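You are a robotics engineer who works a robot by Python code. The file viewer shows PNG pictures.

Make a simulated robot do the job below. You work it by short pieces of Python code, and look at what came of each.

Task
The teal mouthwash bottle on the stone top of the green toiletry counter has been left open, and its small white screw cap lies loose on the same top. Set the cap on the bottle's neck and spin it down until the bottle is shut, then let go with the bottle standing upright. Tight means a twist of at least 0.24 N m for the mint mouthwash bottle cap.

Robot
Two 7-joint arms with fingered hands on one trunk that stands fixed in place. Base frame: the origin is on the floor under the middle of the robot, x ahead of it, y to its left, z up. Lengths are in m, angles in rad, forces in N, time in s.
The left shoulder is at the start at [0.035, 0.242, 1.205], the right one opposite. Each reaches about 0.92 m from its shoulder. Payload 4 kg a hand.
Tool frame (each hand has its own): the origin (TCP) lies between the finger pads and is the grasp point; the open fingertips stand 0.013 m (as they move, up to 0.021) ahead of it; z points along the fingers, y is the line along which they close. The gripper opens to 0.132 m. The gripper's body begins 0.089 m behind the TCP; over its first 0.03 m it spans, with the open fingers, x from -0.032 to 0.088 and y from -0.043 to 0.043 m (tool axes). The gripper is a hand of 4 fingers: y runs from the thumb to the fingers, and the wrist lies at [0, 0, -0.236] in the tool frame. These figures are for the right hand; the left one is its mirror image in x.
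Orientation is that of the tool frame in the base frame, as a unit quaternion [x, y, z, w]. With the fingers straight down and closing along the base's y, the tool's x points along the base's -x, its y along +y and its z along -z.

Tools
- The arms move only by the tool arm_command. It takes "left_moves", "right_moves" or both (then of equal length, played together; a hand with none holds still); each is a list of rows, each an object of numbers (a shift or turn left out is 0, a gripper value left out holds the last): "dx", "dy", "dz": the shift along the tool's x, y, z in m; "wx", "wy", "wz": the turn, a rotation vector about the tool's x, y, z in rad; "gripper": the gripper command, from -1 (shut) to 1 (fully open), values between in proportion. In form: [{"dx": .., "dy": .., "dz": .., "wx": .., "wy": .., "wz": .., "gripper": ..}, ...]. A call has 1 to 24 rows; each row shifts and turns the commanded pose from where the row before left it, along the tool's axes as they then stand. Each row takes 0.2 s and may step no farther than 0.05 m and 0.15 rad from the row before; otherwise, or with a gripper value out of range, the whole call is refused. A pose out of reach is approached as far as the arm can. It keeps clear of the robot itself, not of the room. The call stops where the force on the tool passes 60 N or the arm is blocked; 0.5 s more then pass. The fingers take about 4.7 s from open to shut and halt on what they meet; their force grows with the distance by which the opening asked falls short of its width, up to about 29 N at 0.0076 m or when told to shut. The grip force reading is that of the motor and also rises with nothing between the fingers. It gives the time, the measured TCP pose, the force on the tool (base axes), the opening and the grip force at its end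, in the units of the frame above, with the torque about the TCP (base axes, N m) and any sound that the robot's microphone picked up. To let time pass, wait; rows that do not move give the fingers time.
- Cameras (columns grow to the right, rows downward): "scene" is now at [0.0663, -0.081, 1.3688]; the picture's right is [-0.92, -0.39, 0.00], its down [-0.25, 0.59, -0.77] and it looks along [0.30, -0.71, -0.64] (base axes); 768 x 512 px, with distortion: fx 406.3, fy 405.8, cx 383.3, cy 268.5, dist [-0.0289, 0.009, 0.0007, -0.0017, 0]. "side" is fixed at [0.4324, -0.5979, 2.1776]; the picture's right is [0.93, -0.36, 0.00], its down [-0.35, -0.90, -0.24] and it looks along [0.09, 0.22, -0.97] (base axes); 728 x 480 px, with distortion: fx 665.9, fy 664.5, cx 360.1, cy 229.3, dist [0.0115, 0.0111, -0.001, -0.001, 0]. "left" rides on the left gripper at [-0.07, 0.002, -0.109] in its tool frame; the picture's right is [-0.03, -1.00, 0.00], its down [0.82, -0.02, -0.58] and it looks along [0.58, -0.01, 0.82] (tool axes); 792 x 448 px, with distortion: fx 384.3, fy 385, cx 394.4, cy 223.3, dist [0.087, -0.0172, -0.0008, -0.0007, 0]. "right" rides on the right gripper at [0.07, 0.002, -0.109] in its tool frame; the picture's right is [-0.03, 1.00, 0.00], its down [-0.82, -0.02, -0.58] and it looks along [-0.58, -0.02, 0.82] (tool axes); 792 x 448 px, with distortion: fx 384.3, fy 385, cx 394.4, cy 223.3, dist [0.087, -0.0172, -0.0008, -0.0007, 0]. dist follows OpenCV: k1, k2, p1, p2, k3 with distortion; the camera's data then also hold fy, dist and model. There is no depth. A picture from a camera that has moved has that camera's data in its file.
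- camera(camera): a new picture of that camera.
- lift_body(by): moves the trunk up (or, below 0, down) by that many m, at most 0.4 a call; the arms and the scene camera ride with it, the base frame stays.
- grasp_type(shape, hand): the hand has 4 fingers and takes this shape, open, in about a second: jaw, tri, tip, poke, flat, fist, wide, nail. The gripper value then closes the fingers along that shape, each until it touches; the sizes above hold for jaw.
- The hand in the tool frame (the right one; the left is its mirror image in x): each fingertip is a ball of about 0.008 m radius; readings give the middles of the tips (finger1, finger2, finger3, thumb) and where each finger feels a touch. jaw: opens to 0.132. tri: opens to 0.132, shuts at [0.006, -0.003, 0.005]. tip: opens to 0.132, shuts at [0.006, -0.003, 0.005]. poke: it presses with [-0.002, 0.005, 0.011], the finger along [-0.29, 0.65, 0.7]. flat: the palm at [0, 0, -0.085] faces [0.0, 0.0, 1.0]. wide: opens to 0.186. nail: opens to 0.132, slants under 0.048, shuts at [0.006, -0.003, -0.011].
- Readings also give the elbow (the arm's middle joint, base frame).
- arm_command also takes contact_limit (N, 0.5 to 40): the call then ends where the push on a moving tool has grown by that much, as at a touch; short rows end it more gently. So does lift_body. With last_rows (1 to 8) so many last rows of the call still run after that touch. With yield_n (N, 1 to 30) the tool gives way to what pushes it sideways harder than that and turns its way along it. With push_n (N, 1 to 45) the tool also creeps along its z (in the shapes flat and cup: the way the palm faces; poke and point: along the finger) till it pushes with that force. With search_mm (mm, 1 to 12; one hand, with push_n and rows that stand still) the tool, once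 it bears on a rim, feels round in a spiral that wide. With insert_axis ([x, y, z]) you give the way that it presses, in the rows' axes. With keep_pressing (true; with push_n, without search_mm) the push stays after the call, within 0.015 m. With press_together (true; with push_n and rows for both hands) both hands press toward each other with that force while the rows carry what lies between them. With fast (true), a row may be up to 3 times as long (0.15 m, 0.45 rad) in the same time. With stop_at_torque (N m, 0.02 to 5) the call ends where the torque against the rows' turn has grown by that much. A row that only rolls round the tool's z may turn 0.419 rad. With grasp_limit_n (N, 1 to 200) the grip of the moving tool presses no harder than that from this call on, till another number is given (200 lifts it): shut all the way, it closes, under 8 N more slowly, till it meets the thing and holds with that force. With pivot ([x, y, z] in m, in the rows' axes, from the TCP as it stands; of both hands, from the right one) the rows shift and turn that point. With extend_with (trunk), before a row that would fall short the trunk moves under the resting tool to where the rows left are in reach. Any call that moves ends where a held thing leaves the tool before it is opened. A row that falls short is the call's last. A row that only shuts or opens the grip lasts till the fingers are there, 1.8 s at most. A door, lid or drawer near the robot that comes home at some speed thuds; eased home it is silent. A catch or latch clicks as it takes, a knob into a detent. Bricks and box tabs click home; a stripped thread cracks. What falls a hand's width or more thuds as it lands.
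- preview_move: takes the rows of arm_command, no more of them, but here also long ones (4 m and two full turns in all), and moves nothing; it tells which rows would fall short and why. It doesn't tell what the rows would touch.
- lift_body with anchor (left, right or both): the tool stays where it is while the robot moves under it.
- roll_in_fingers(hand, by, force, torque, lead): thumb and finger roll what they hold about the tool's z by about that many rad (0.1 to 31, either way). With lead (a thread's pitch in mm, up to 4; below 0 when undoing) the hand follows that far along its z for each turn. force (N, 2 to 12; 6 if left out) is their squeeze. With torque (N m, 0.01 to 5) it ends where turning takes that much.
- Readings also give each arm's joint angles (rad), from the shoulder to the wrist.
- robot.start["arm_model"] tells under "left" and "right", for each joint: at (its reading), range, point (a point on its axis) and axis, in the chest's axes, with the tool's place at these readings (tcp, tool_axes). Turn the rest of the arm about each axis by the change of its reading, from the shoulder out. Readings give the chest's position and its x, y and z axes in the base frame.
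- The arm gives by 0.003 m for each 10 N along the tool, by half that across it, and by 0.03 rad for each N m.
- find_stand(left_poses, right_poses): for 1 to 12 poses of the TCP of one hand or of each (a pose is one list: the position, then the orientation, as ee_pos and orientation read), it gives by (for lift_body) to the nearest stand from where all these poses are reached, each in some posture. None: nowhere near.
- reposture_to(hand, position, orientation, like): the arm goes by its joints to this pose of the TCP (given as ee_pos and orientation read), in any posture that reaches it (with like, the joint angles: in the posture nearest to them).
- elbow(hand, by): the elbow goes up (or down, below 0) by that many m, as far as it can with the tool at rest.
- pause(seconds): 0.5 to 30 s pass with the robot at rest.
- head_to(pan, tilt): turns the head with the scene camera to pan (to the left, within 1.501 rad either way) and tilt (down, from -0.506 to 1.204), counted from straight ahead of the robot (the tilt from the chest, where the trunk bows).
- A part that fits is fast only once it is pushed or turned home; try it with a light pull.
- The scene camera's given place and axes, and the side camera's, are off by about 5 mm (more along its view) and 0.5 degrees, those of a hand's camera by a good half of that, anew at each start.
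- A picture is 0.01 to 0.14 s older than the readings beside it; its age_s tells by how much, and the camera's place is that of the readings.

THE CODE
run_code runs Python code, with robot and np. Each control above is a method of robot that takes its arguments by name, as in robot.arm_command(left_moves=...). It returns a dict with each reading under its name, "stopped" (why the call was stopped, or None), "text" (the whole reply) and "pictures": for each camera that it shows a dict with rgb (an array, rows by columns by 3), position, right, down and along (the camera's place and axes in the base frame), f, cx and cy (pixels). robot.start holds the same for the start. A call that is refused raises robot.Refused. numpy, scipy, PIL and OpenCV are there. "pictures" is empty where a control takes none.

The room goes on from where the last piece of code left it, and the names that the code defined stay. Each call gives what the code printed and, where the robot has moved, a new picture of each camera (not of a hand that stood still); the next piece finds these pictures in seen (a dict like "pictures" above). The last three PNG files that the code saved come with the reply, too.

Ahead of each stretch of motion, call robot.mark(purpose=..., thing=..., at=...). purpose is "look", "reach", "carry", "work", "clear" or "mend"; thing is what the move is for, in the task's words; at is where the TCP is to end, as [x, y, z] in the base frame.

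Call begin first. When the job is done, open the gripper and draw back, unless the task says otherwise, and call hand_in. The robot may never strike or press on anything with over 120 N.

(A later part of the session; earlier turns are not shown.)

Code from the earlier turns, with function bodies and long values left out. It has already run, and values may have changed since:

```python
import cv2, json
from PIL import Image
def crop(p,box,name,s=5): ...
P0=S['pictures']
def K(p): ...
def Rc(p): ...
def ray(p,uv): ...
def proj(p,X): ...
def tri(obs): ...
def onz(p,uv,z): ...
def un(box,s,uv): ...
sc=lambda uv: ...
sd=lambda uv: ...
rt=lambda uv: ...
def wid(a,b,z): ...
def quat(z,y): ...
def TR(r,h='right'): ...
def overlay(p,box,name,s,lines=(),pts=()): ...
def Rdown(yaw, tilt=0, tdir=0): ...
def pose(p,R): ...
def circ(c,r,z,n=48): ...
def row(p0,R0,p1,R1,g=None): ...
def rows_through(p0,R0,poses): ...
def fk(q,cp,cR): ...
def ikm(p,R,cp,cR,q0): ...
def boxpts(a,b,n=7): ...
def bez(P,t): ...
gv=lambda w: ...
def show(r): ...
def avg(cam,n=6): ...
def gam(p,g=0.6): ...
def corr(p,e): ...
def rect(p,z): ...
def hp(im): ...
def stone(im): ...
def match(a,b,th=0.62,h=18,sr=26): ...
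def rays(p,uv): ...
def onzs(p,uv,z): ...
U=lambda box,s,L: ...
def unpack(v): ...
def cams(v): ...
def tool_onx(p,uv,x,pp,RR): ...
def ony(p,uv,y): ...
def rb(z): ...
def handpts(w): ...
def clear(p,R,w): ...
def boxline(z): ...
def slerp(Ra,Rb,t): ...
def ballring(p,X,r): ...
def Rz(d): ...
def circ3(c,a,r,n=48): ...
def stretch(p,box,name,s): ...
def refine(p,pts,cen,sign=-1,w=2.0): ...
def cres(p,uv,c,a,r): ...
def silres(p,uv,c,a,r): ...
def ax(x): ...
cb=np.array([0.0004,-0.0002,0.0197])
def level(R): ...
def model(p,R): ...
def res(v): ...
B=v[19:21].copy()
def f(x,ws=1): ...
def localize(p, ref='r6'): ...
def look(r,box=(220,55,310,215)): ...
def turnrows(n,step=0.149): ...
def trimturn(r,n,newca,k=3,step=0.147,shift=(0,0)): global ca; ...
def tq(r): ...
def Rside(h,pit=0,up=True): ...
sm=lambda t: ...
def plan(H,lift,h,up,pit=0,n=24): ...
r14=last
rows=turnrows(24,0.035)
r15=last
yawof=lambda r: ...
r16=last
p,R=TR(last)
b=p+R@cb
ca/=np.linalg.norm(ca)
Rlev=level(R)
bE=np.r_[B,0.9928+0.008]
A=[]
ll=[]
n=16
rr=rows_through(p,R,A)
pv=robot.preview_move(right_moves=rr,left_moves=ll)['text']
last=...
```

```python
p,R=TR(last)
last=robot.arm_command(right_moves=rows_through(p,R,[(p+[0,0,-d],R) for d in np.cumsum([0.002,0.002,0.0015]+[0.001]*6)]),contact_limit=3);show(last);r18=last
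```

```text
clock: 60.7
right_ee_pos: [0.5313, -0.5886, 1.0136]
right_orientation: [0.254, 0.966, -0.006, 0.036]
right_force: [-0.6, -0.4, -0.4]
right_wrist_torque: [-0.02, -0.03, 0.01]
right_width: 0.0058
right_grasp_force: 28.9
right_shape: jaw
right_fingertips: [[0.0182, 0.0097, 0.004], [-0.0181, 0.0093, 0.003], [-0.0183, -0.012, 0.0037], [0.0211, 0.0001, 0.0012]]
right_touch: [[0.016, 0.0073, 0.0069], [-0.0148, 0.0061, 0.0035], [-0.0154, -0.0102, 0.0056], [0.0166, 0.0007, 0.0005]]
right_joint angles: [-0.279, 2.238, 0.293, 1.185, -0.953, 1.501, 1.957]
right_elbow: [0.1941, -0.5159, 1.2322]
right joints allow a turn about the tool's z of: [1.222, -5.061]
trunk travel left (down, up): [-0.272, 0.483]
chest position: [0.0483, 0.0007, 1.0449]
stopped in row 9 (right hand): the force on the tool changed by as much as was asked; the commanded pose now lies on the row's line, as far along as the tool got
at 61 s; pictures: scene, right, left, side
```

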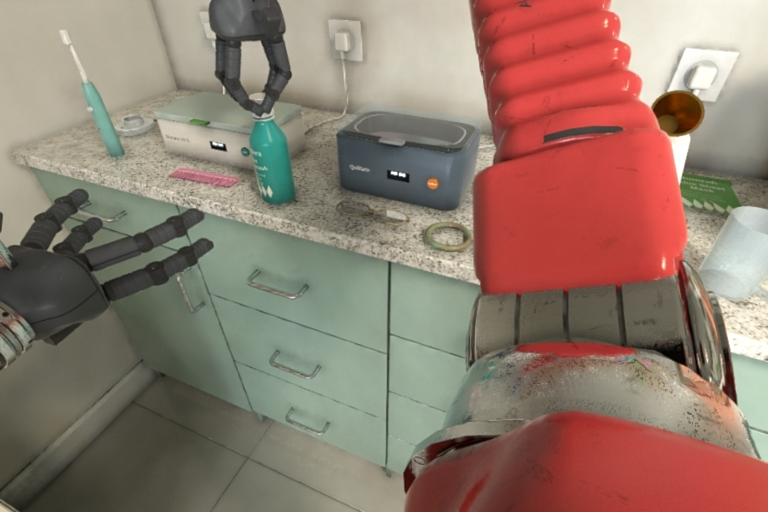

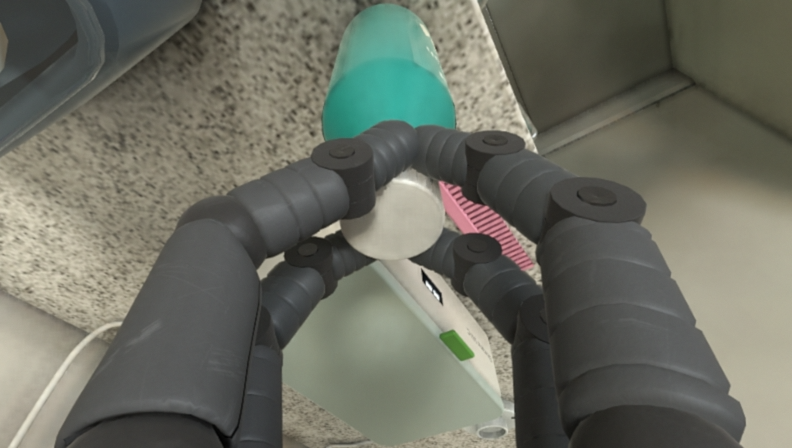

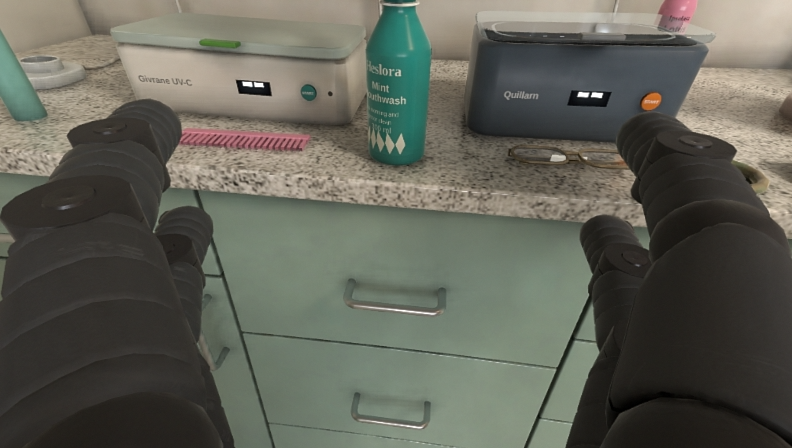

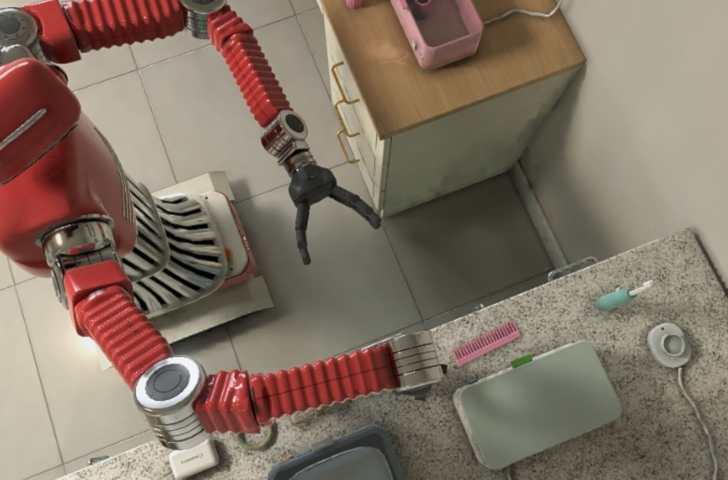

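```python
robot.mark(purpose='clear',thing='white screw cap',at=[0.49,-0.55,1.12])
last=robot.arm_command(right_moves=[dict(gripper=gv(0.052))]);show(last)
if last['right_width']>0.044 and not last.get('right_touch'):
    p,R=TR(last)
    rr=rows_through(p,R,[(bez([p,p+[0,0,0.08],[0.49,-0.55,1.12]],sm(i/12)),R,1) for i in range(1,13)])
    pv=robot.preview_move(right_moves=rr)['text'];print(pv)
    if pv.startswith('every'):
        last=robot.arm_command(right_moves=rr);show(last)
PF={k:avg(k,4) for k in ['scene','side','right']}
crop(PF['scene'],(220,80,320,215),'a.png',8)
Image.fromarray(cv2.resize(np.vstack([P0['side']['rgb'][230:,150:],PF['side']['rgb'][230:,150:]]),None,fx=2.2,fy=2.2,interpolation=cv2.INTER_CUBIC)).save('b.png')
```

```text
clock: 62.0
right_ee_pos: [0.5303, -0.5877, 1.0128]
right_orientation: [0.255, 0.966, -0.007, 0.035]
right_force: [0.2, 0.5, 0.3]
right_mean force: [0.35, 0.2, 0.56]
right_wrist_torque: [-0.01, 0.0, -0.01]
right_width: 0.0361
right_grasp_force: 20.8
right_shape: jaw
right_fingertips: [[0.0175, 0.014, -0.0011], [-0.0179, 0.013, 0.0005], [-0.0181, -0.018, 0.0005], [0.019, -0.0223, 0.0018]]
right_touch: [-, -, [-0.0131, -0.0152, 0.0007], [0.0138, -0.0187, 0.0031]]
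right_joint angles: [-0.279, 2.239, 0.293, 1.189, -0.953, 1.503, 1.958]
right_elbow: [0.1922, -0.5137, 1.2319]
right joints allow a turn about the tool's z of: [1.222, -5.061]
trunk travel left (down, up): [-0.272, 0.483]
chest position: [0.0482, 0.0008, 1.0448]
at 62 s; pictures: scene, right, left, side, a.png, b.png
```

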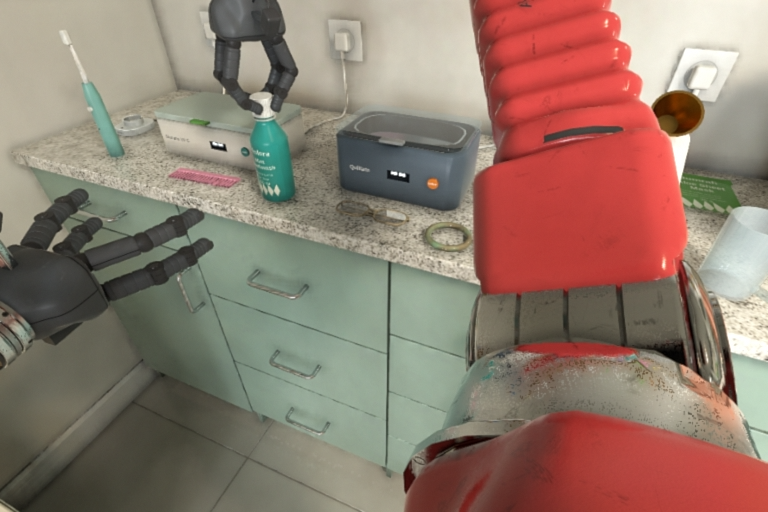

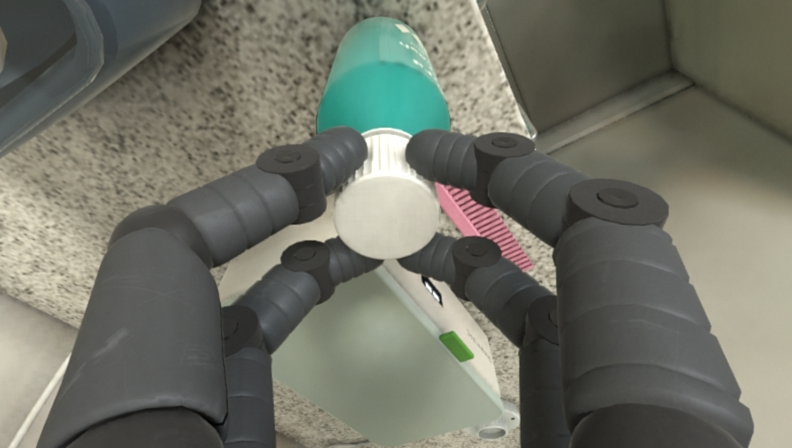

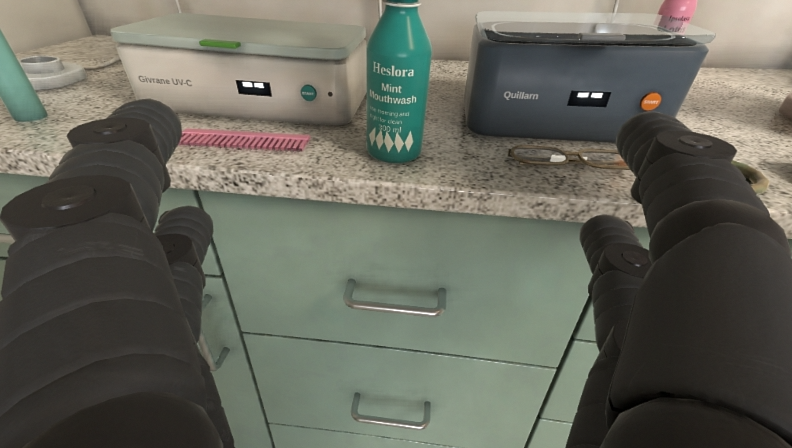

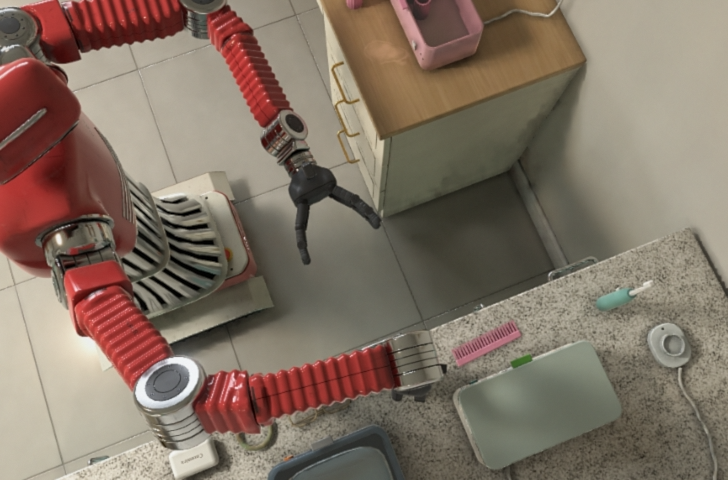

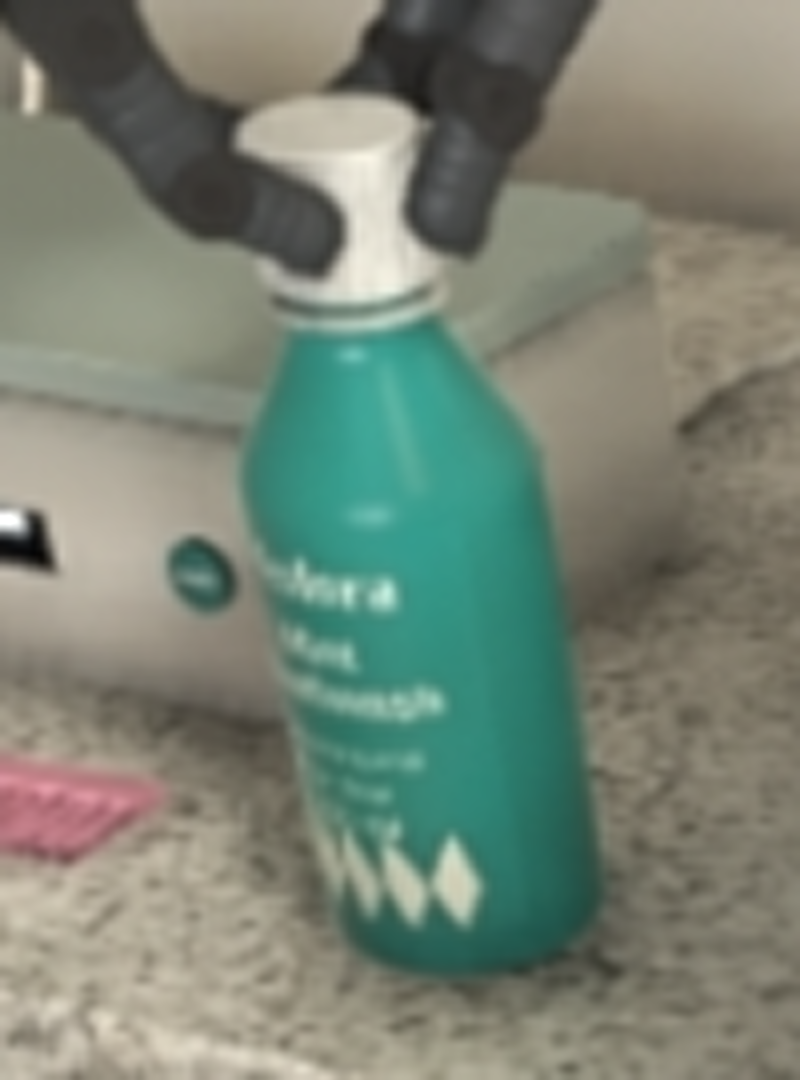

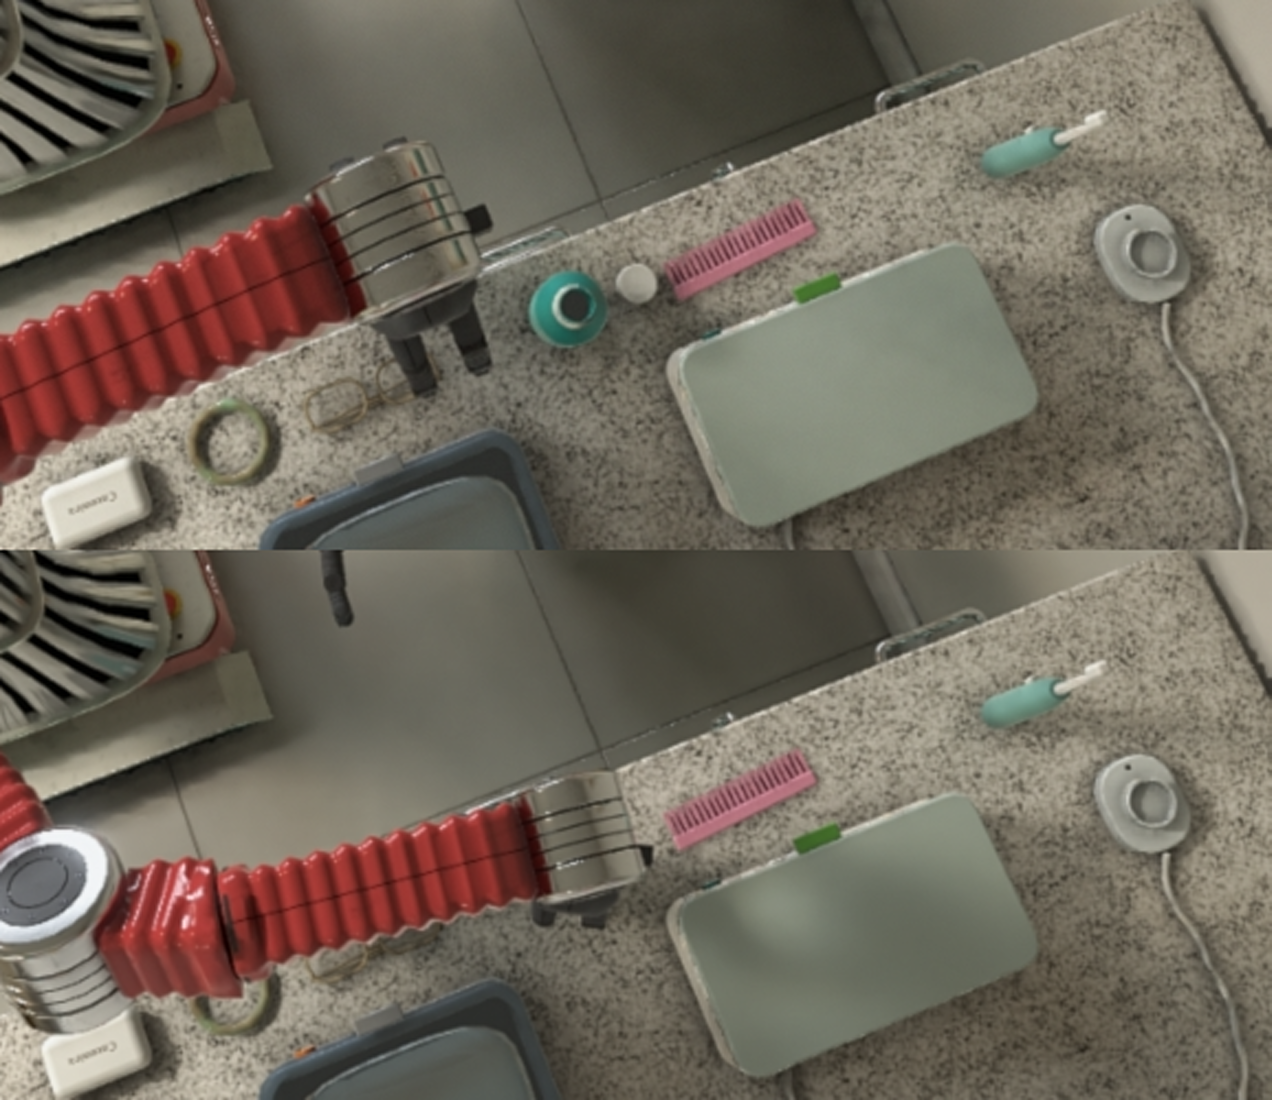

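```python
last=robot.arm_command(right_moves=[dict(gripper=gv(0.075))]);show(last)
crop(avg('scene',3),(220,80,320,215),'a.png',8)
```

```text
clock: 64.3
right_ee_pos: [0.5306, -0.5877, 1.0131]
right_orientation: [0.255, 0.966, -0.006, 0.035]
right_force: [0.6, 0.2, -0.5]
right_mean force: [0.14, 0.08, 0.67]
right_wrist_torque: [0.03, -0.04, -0.03]
right_width: 0.0786
right_grasp_force: 0.0
right_shape: jaw
right_fingertips: [[0.0184, 0.0449, 0.0053], [-0.018, 0.0452, 0.0052], [-0.0179, -0.0468, 0.0053], [0.0187, -0.0465, 0.0051]]
right_joint angles: [-0.278, 2.238, 0.293, 1.189, -0.953, 1.501, 1.958]
right_elbow: [0.1986, -0.5182, 1.2309]
right joints allow a turn about the tool's z of: [1.222, -5.061]
trunk travel left (down, up): [-0.272, 0.483]
chest position: [0.0483, 0.0008, 1.0449]
at 64 s; pictures: scene, right, left, side, a.png
```

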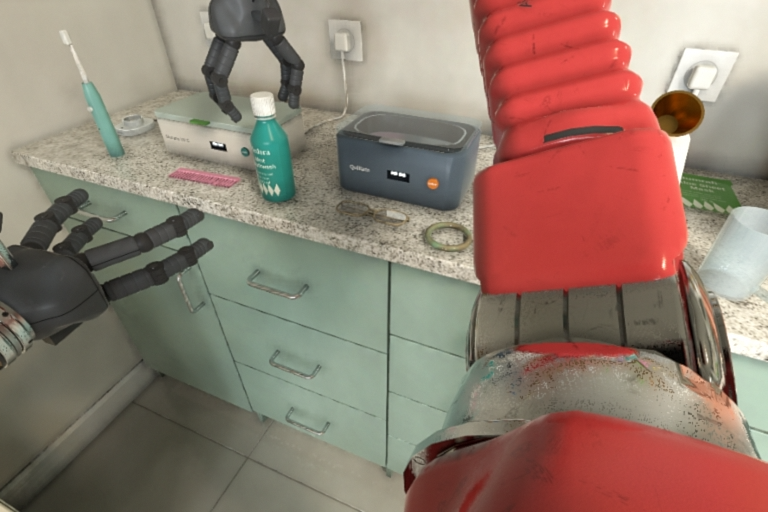

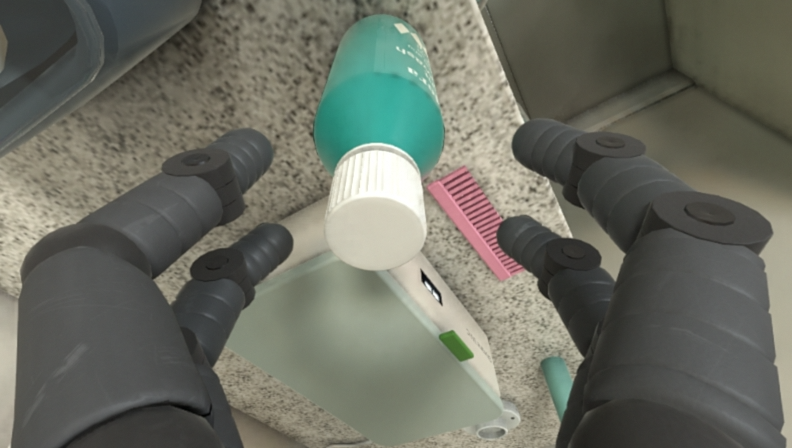

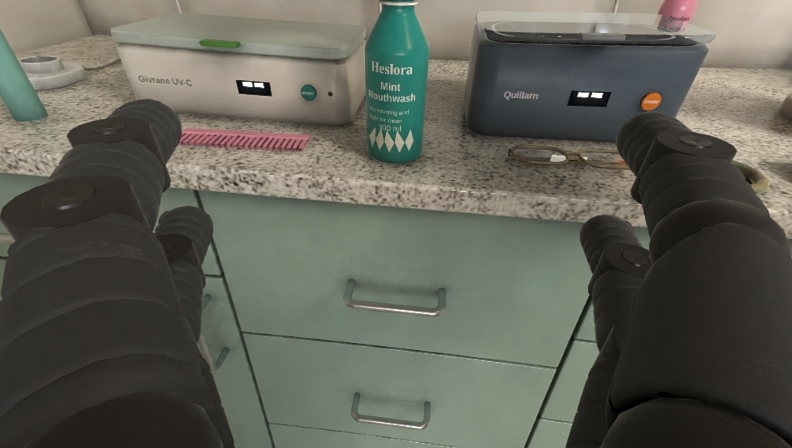

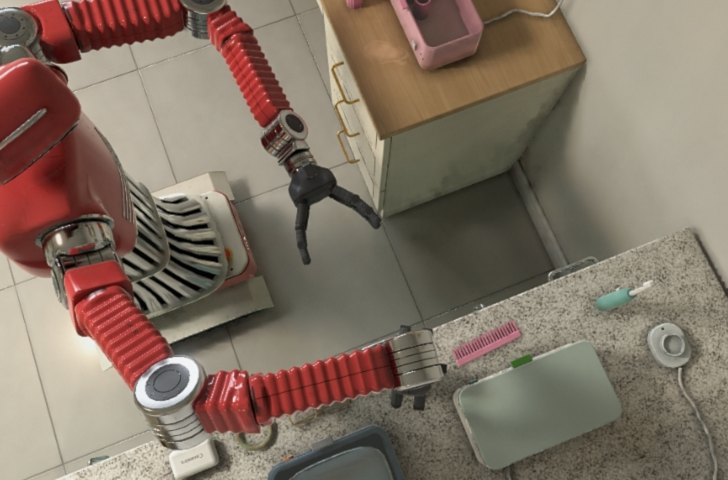

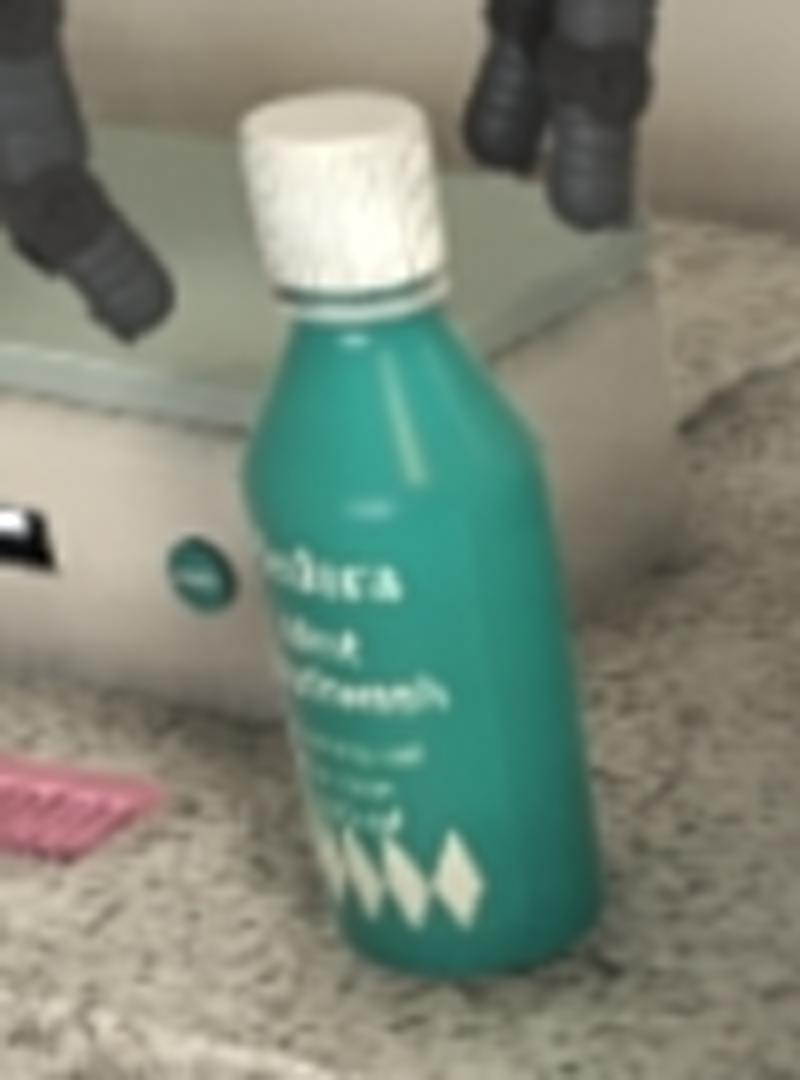

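```python
p,R=TR(last)
rr=rows_through(p,R,[(bez([p,p+[0,0,0.08],[0.49,-0.55,1.12]],sm(i/10)),R,1) for i in range(1,11)])
pv=robot.preview_move(right_moves=rr)['text'];print(pv)
if pv.startswith('every'):
    last=robot.arm_command(right_moves=rr);show(last)
PF={k:avg(k,4) for k in ['scene','side','right']}
crop(PF['scene'],(220,80,320,215),'a.png',8)
Image.fromarray(cv2.resize(np.vstack([P0['side']['rgb'][230:,150:],PF['side']['rgb'][230:,150:]]),None,fx=2.2,fy=2.2,interpolation=cv2.INTER_CUBIC)).save('b.png')
```

```text
every row is in reach
right fingertips at the last pose, as now bent (base frame): [[0.497, -0.503, 1.113], [0.529, -0.52, 1.116], [0.483, -0.6, 1.115], [0.452, -0.582, 1.113]]
clock: 66.7
right_ee_pos: [0.491, -0.55, 1.12]
right_orientation: [0.253, 0.967, -0.008, 0.036]
right_force: [0.2, 0.8, -0.7]
right_wrist_torque: [0.01, -0.02, -0.01]
right_width: 0.1314
right_grasp_force: 0.0
right_shape: jaw
right_fingertips: [[0.0184, 0.0744, 0.0051], [-0.0181, 0.074, 0.0052], [-0.0178, -0.0747, 0.0051], [0.018, -0.0738, 0.0055]]
right_joint angles: [-0.079, 2.327, 0.286, 1.206, -0.894, 1.691, 2.0]
right_elbow: [0.1597, -0.4957, 1.2745]
right joints allow a turn about the tool's z of: [1.047, -5.061]
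trunk travel left (down, up): [-0.272, 0.483]
chest position: [0.0481, 0.0009, 1.0449]
at 67 s; pictures: scene, right, left, side, a.png, b.png
```

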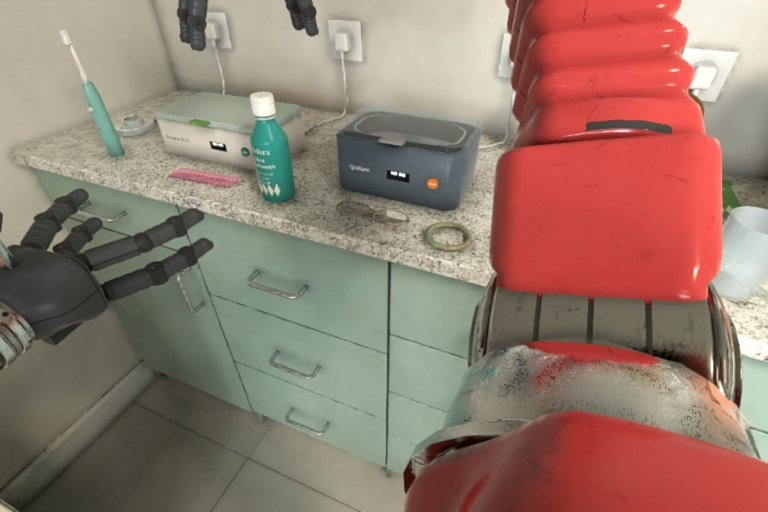

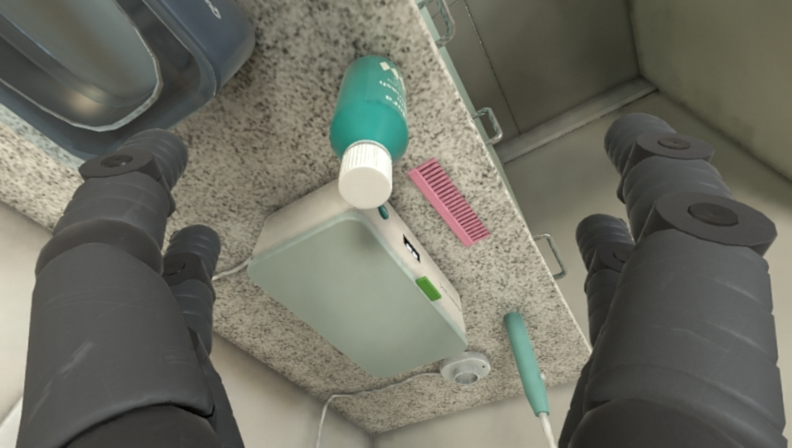

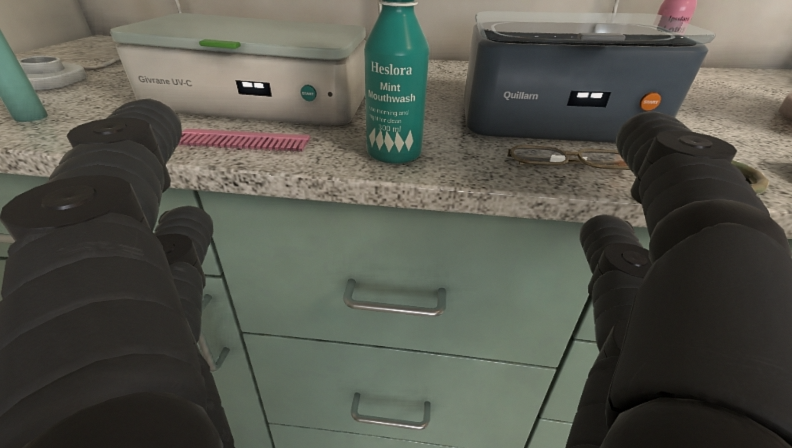

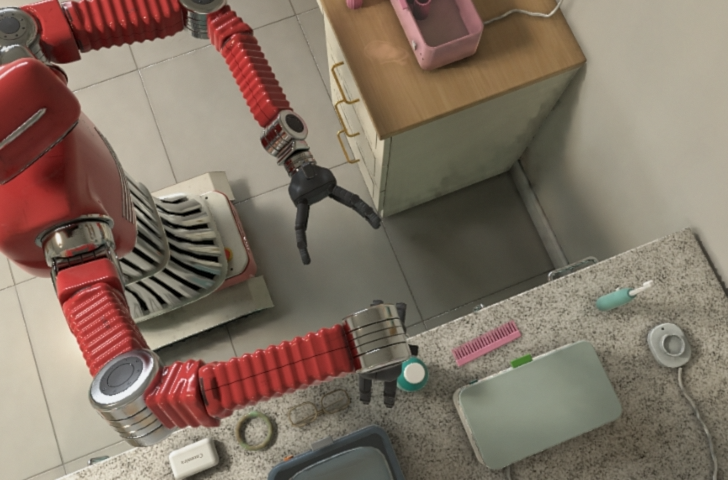

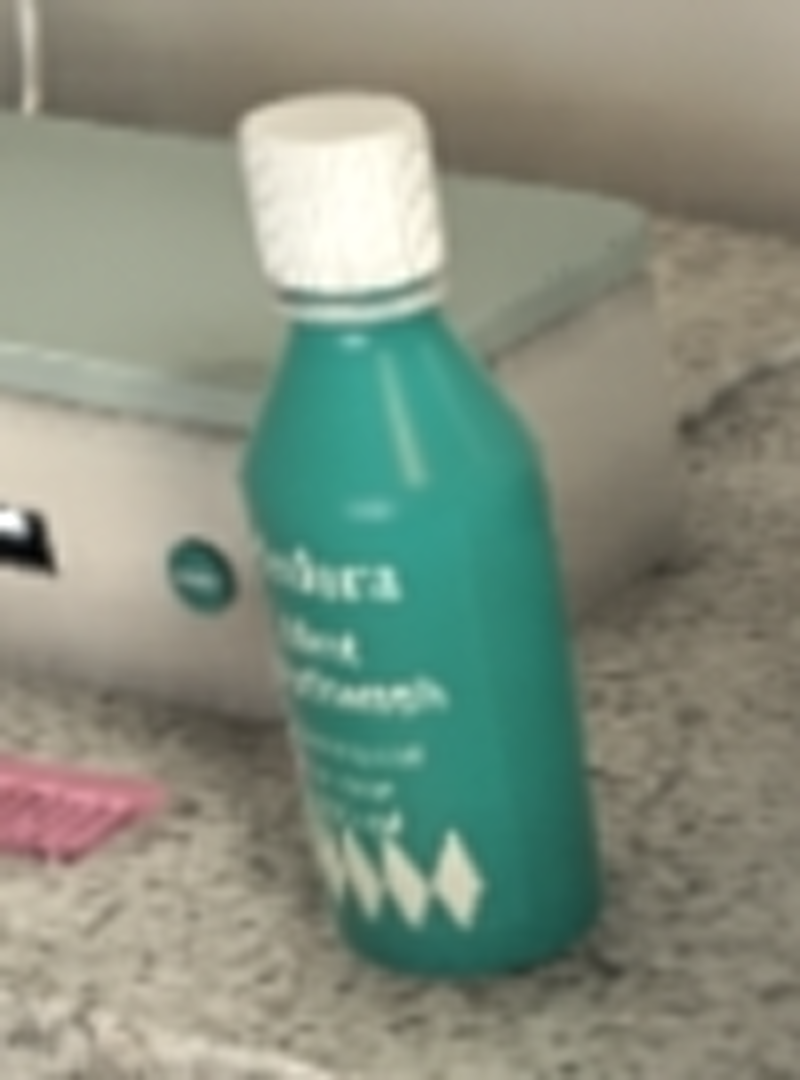

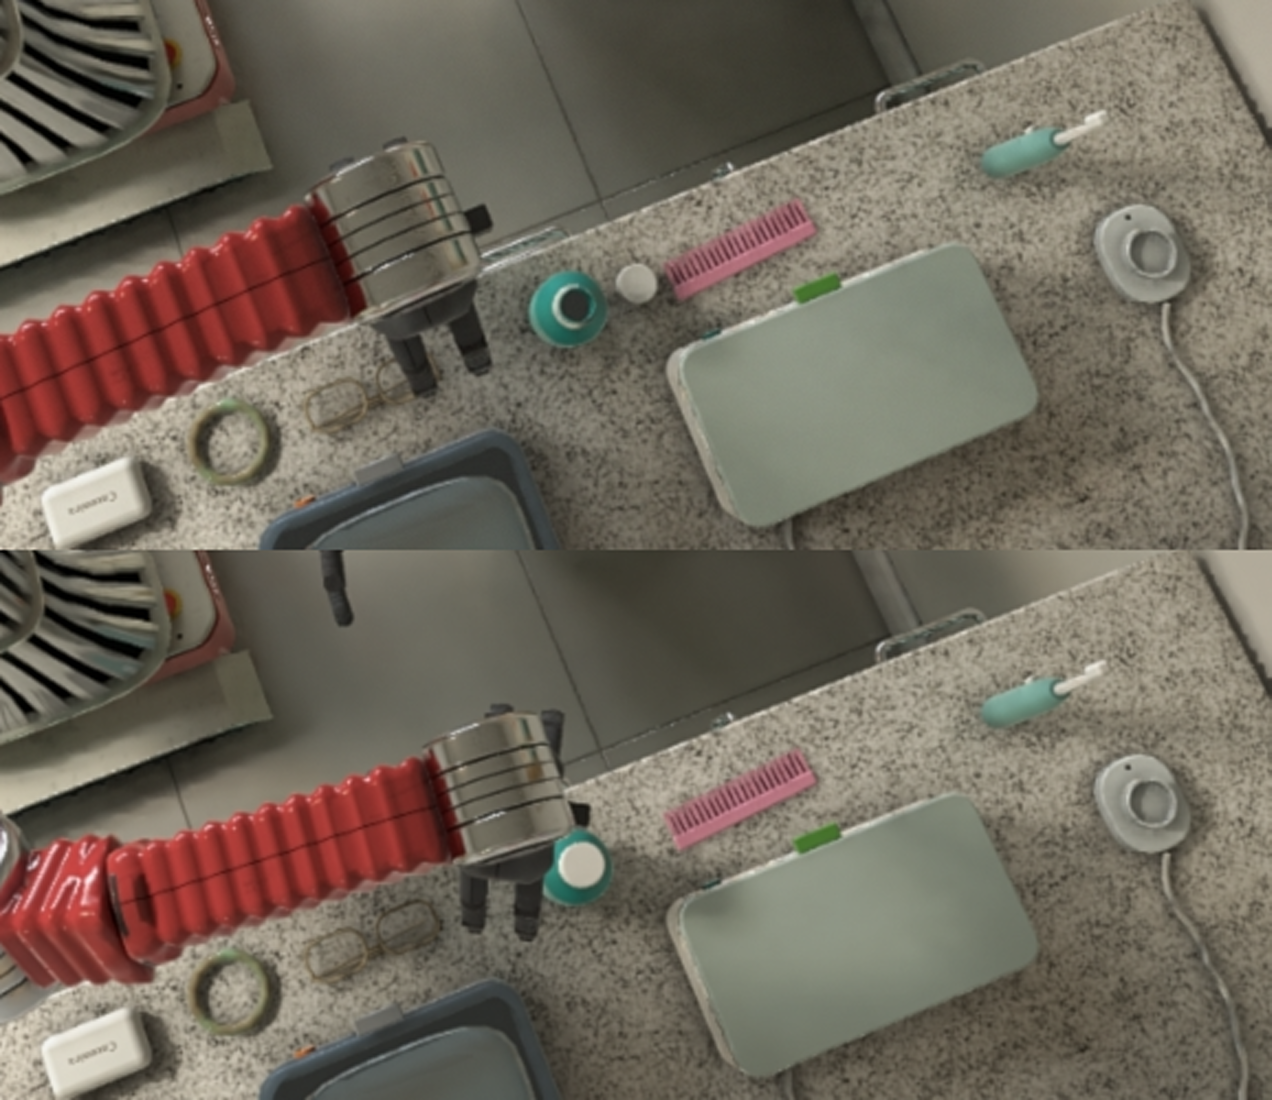

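Request:
hand_in()

```text
Handed in.
```

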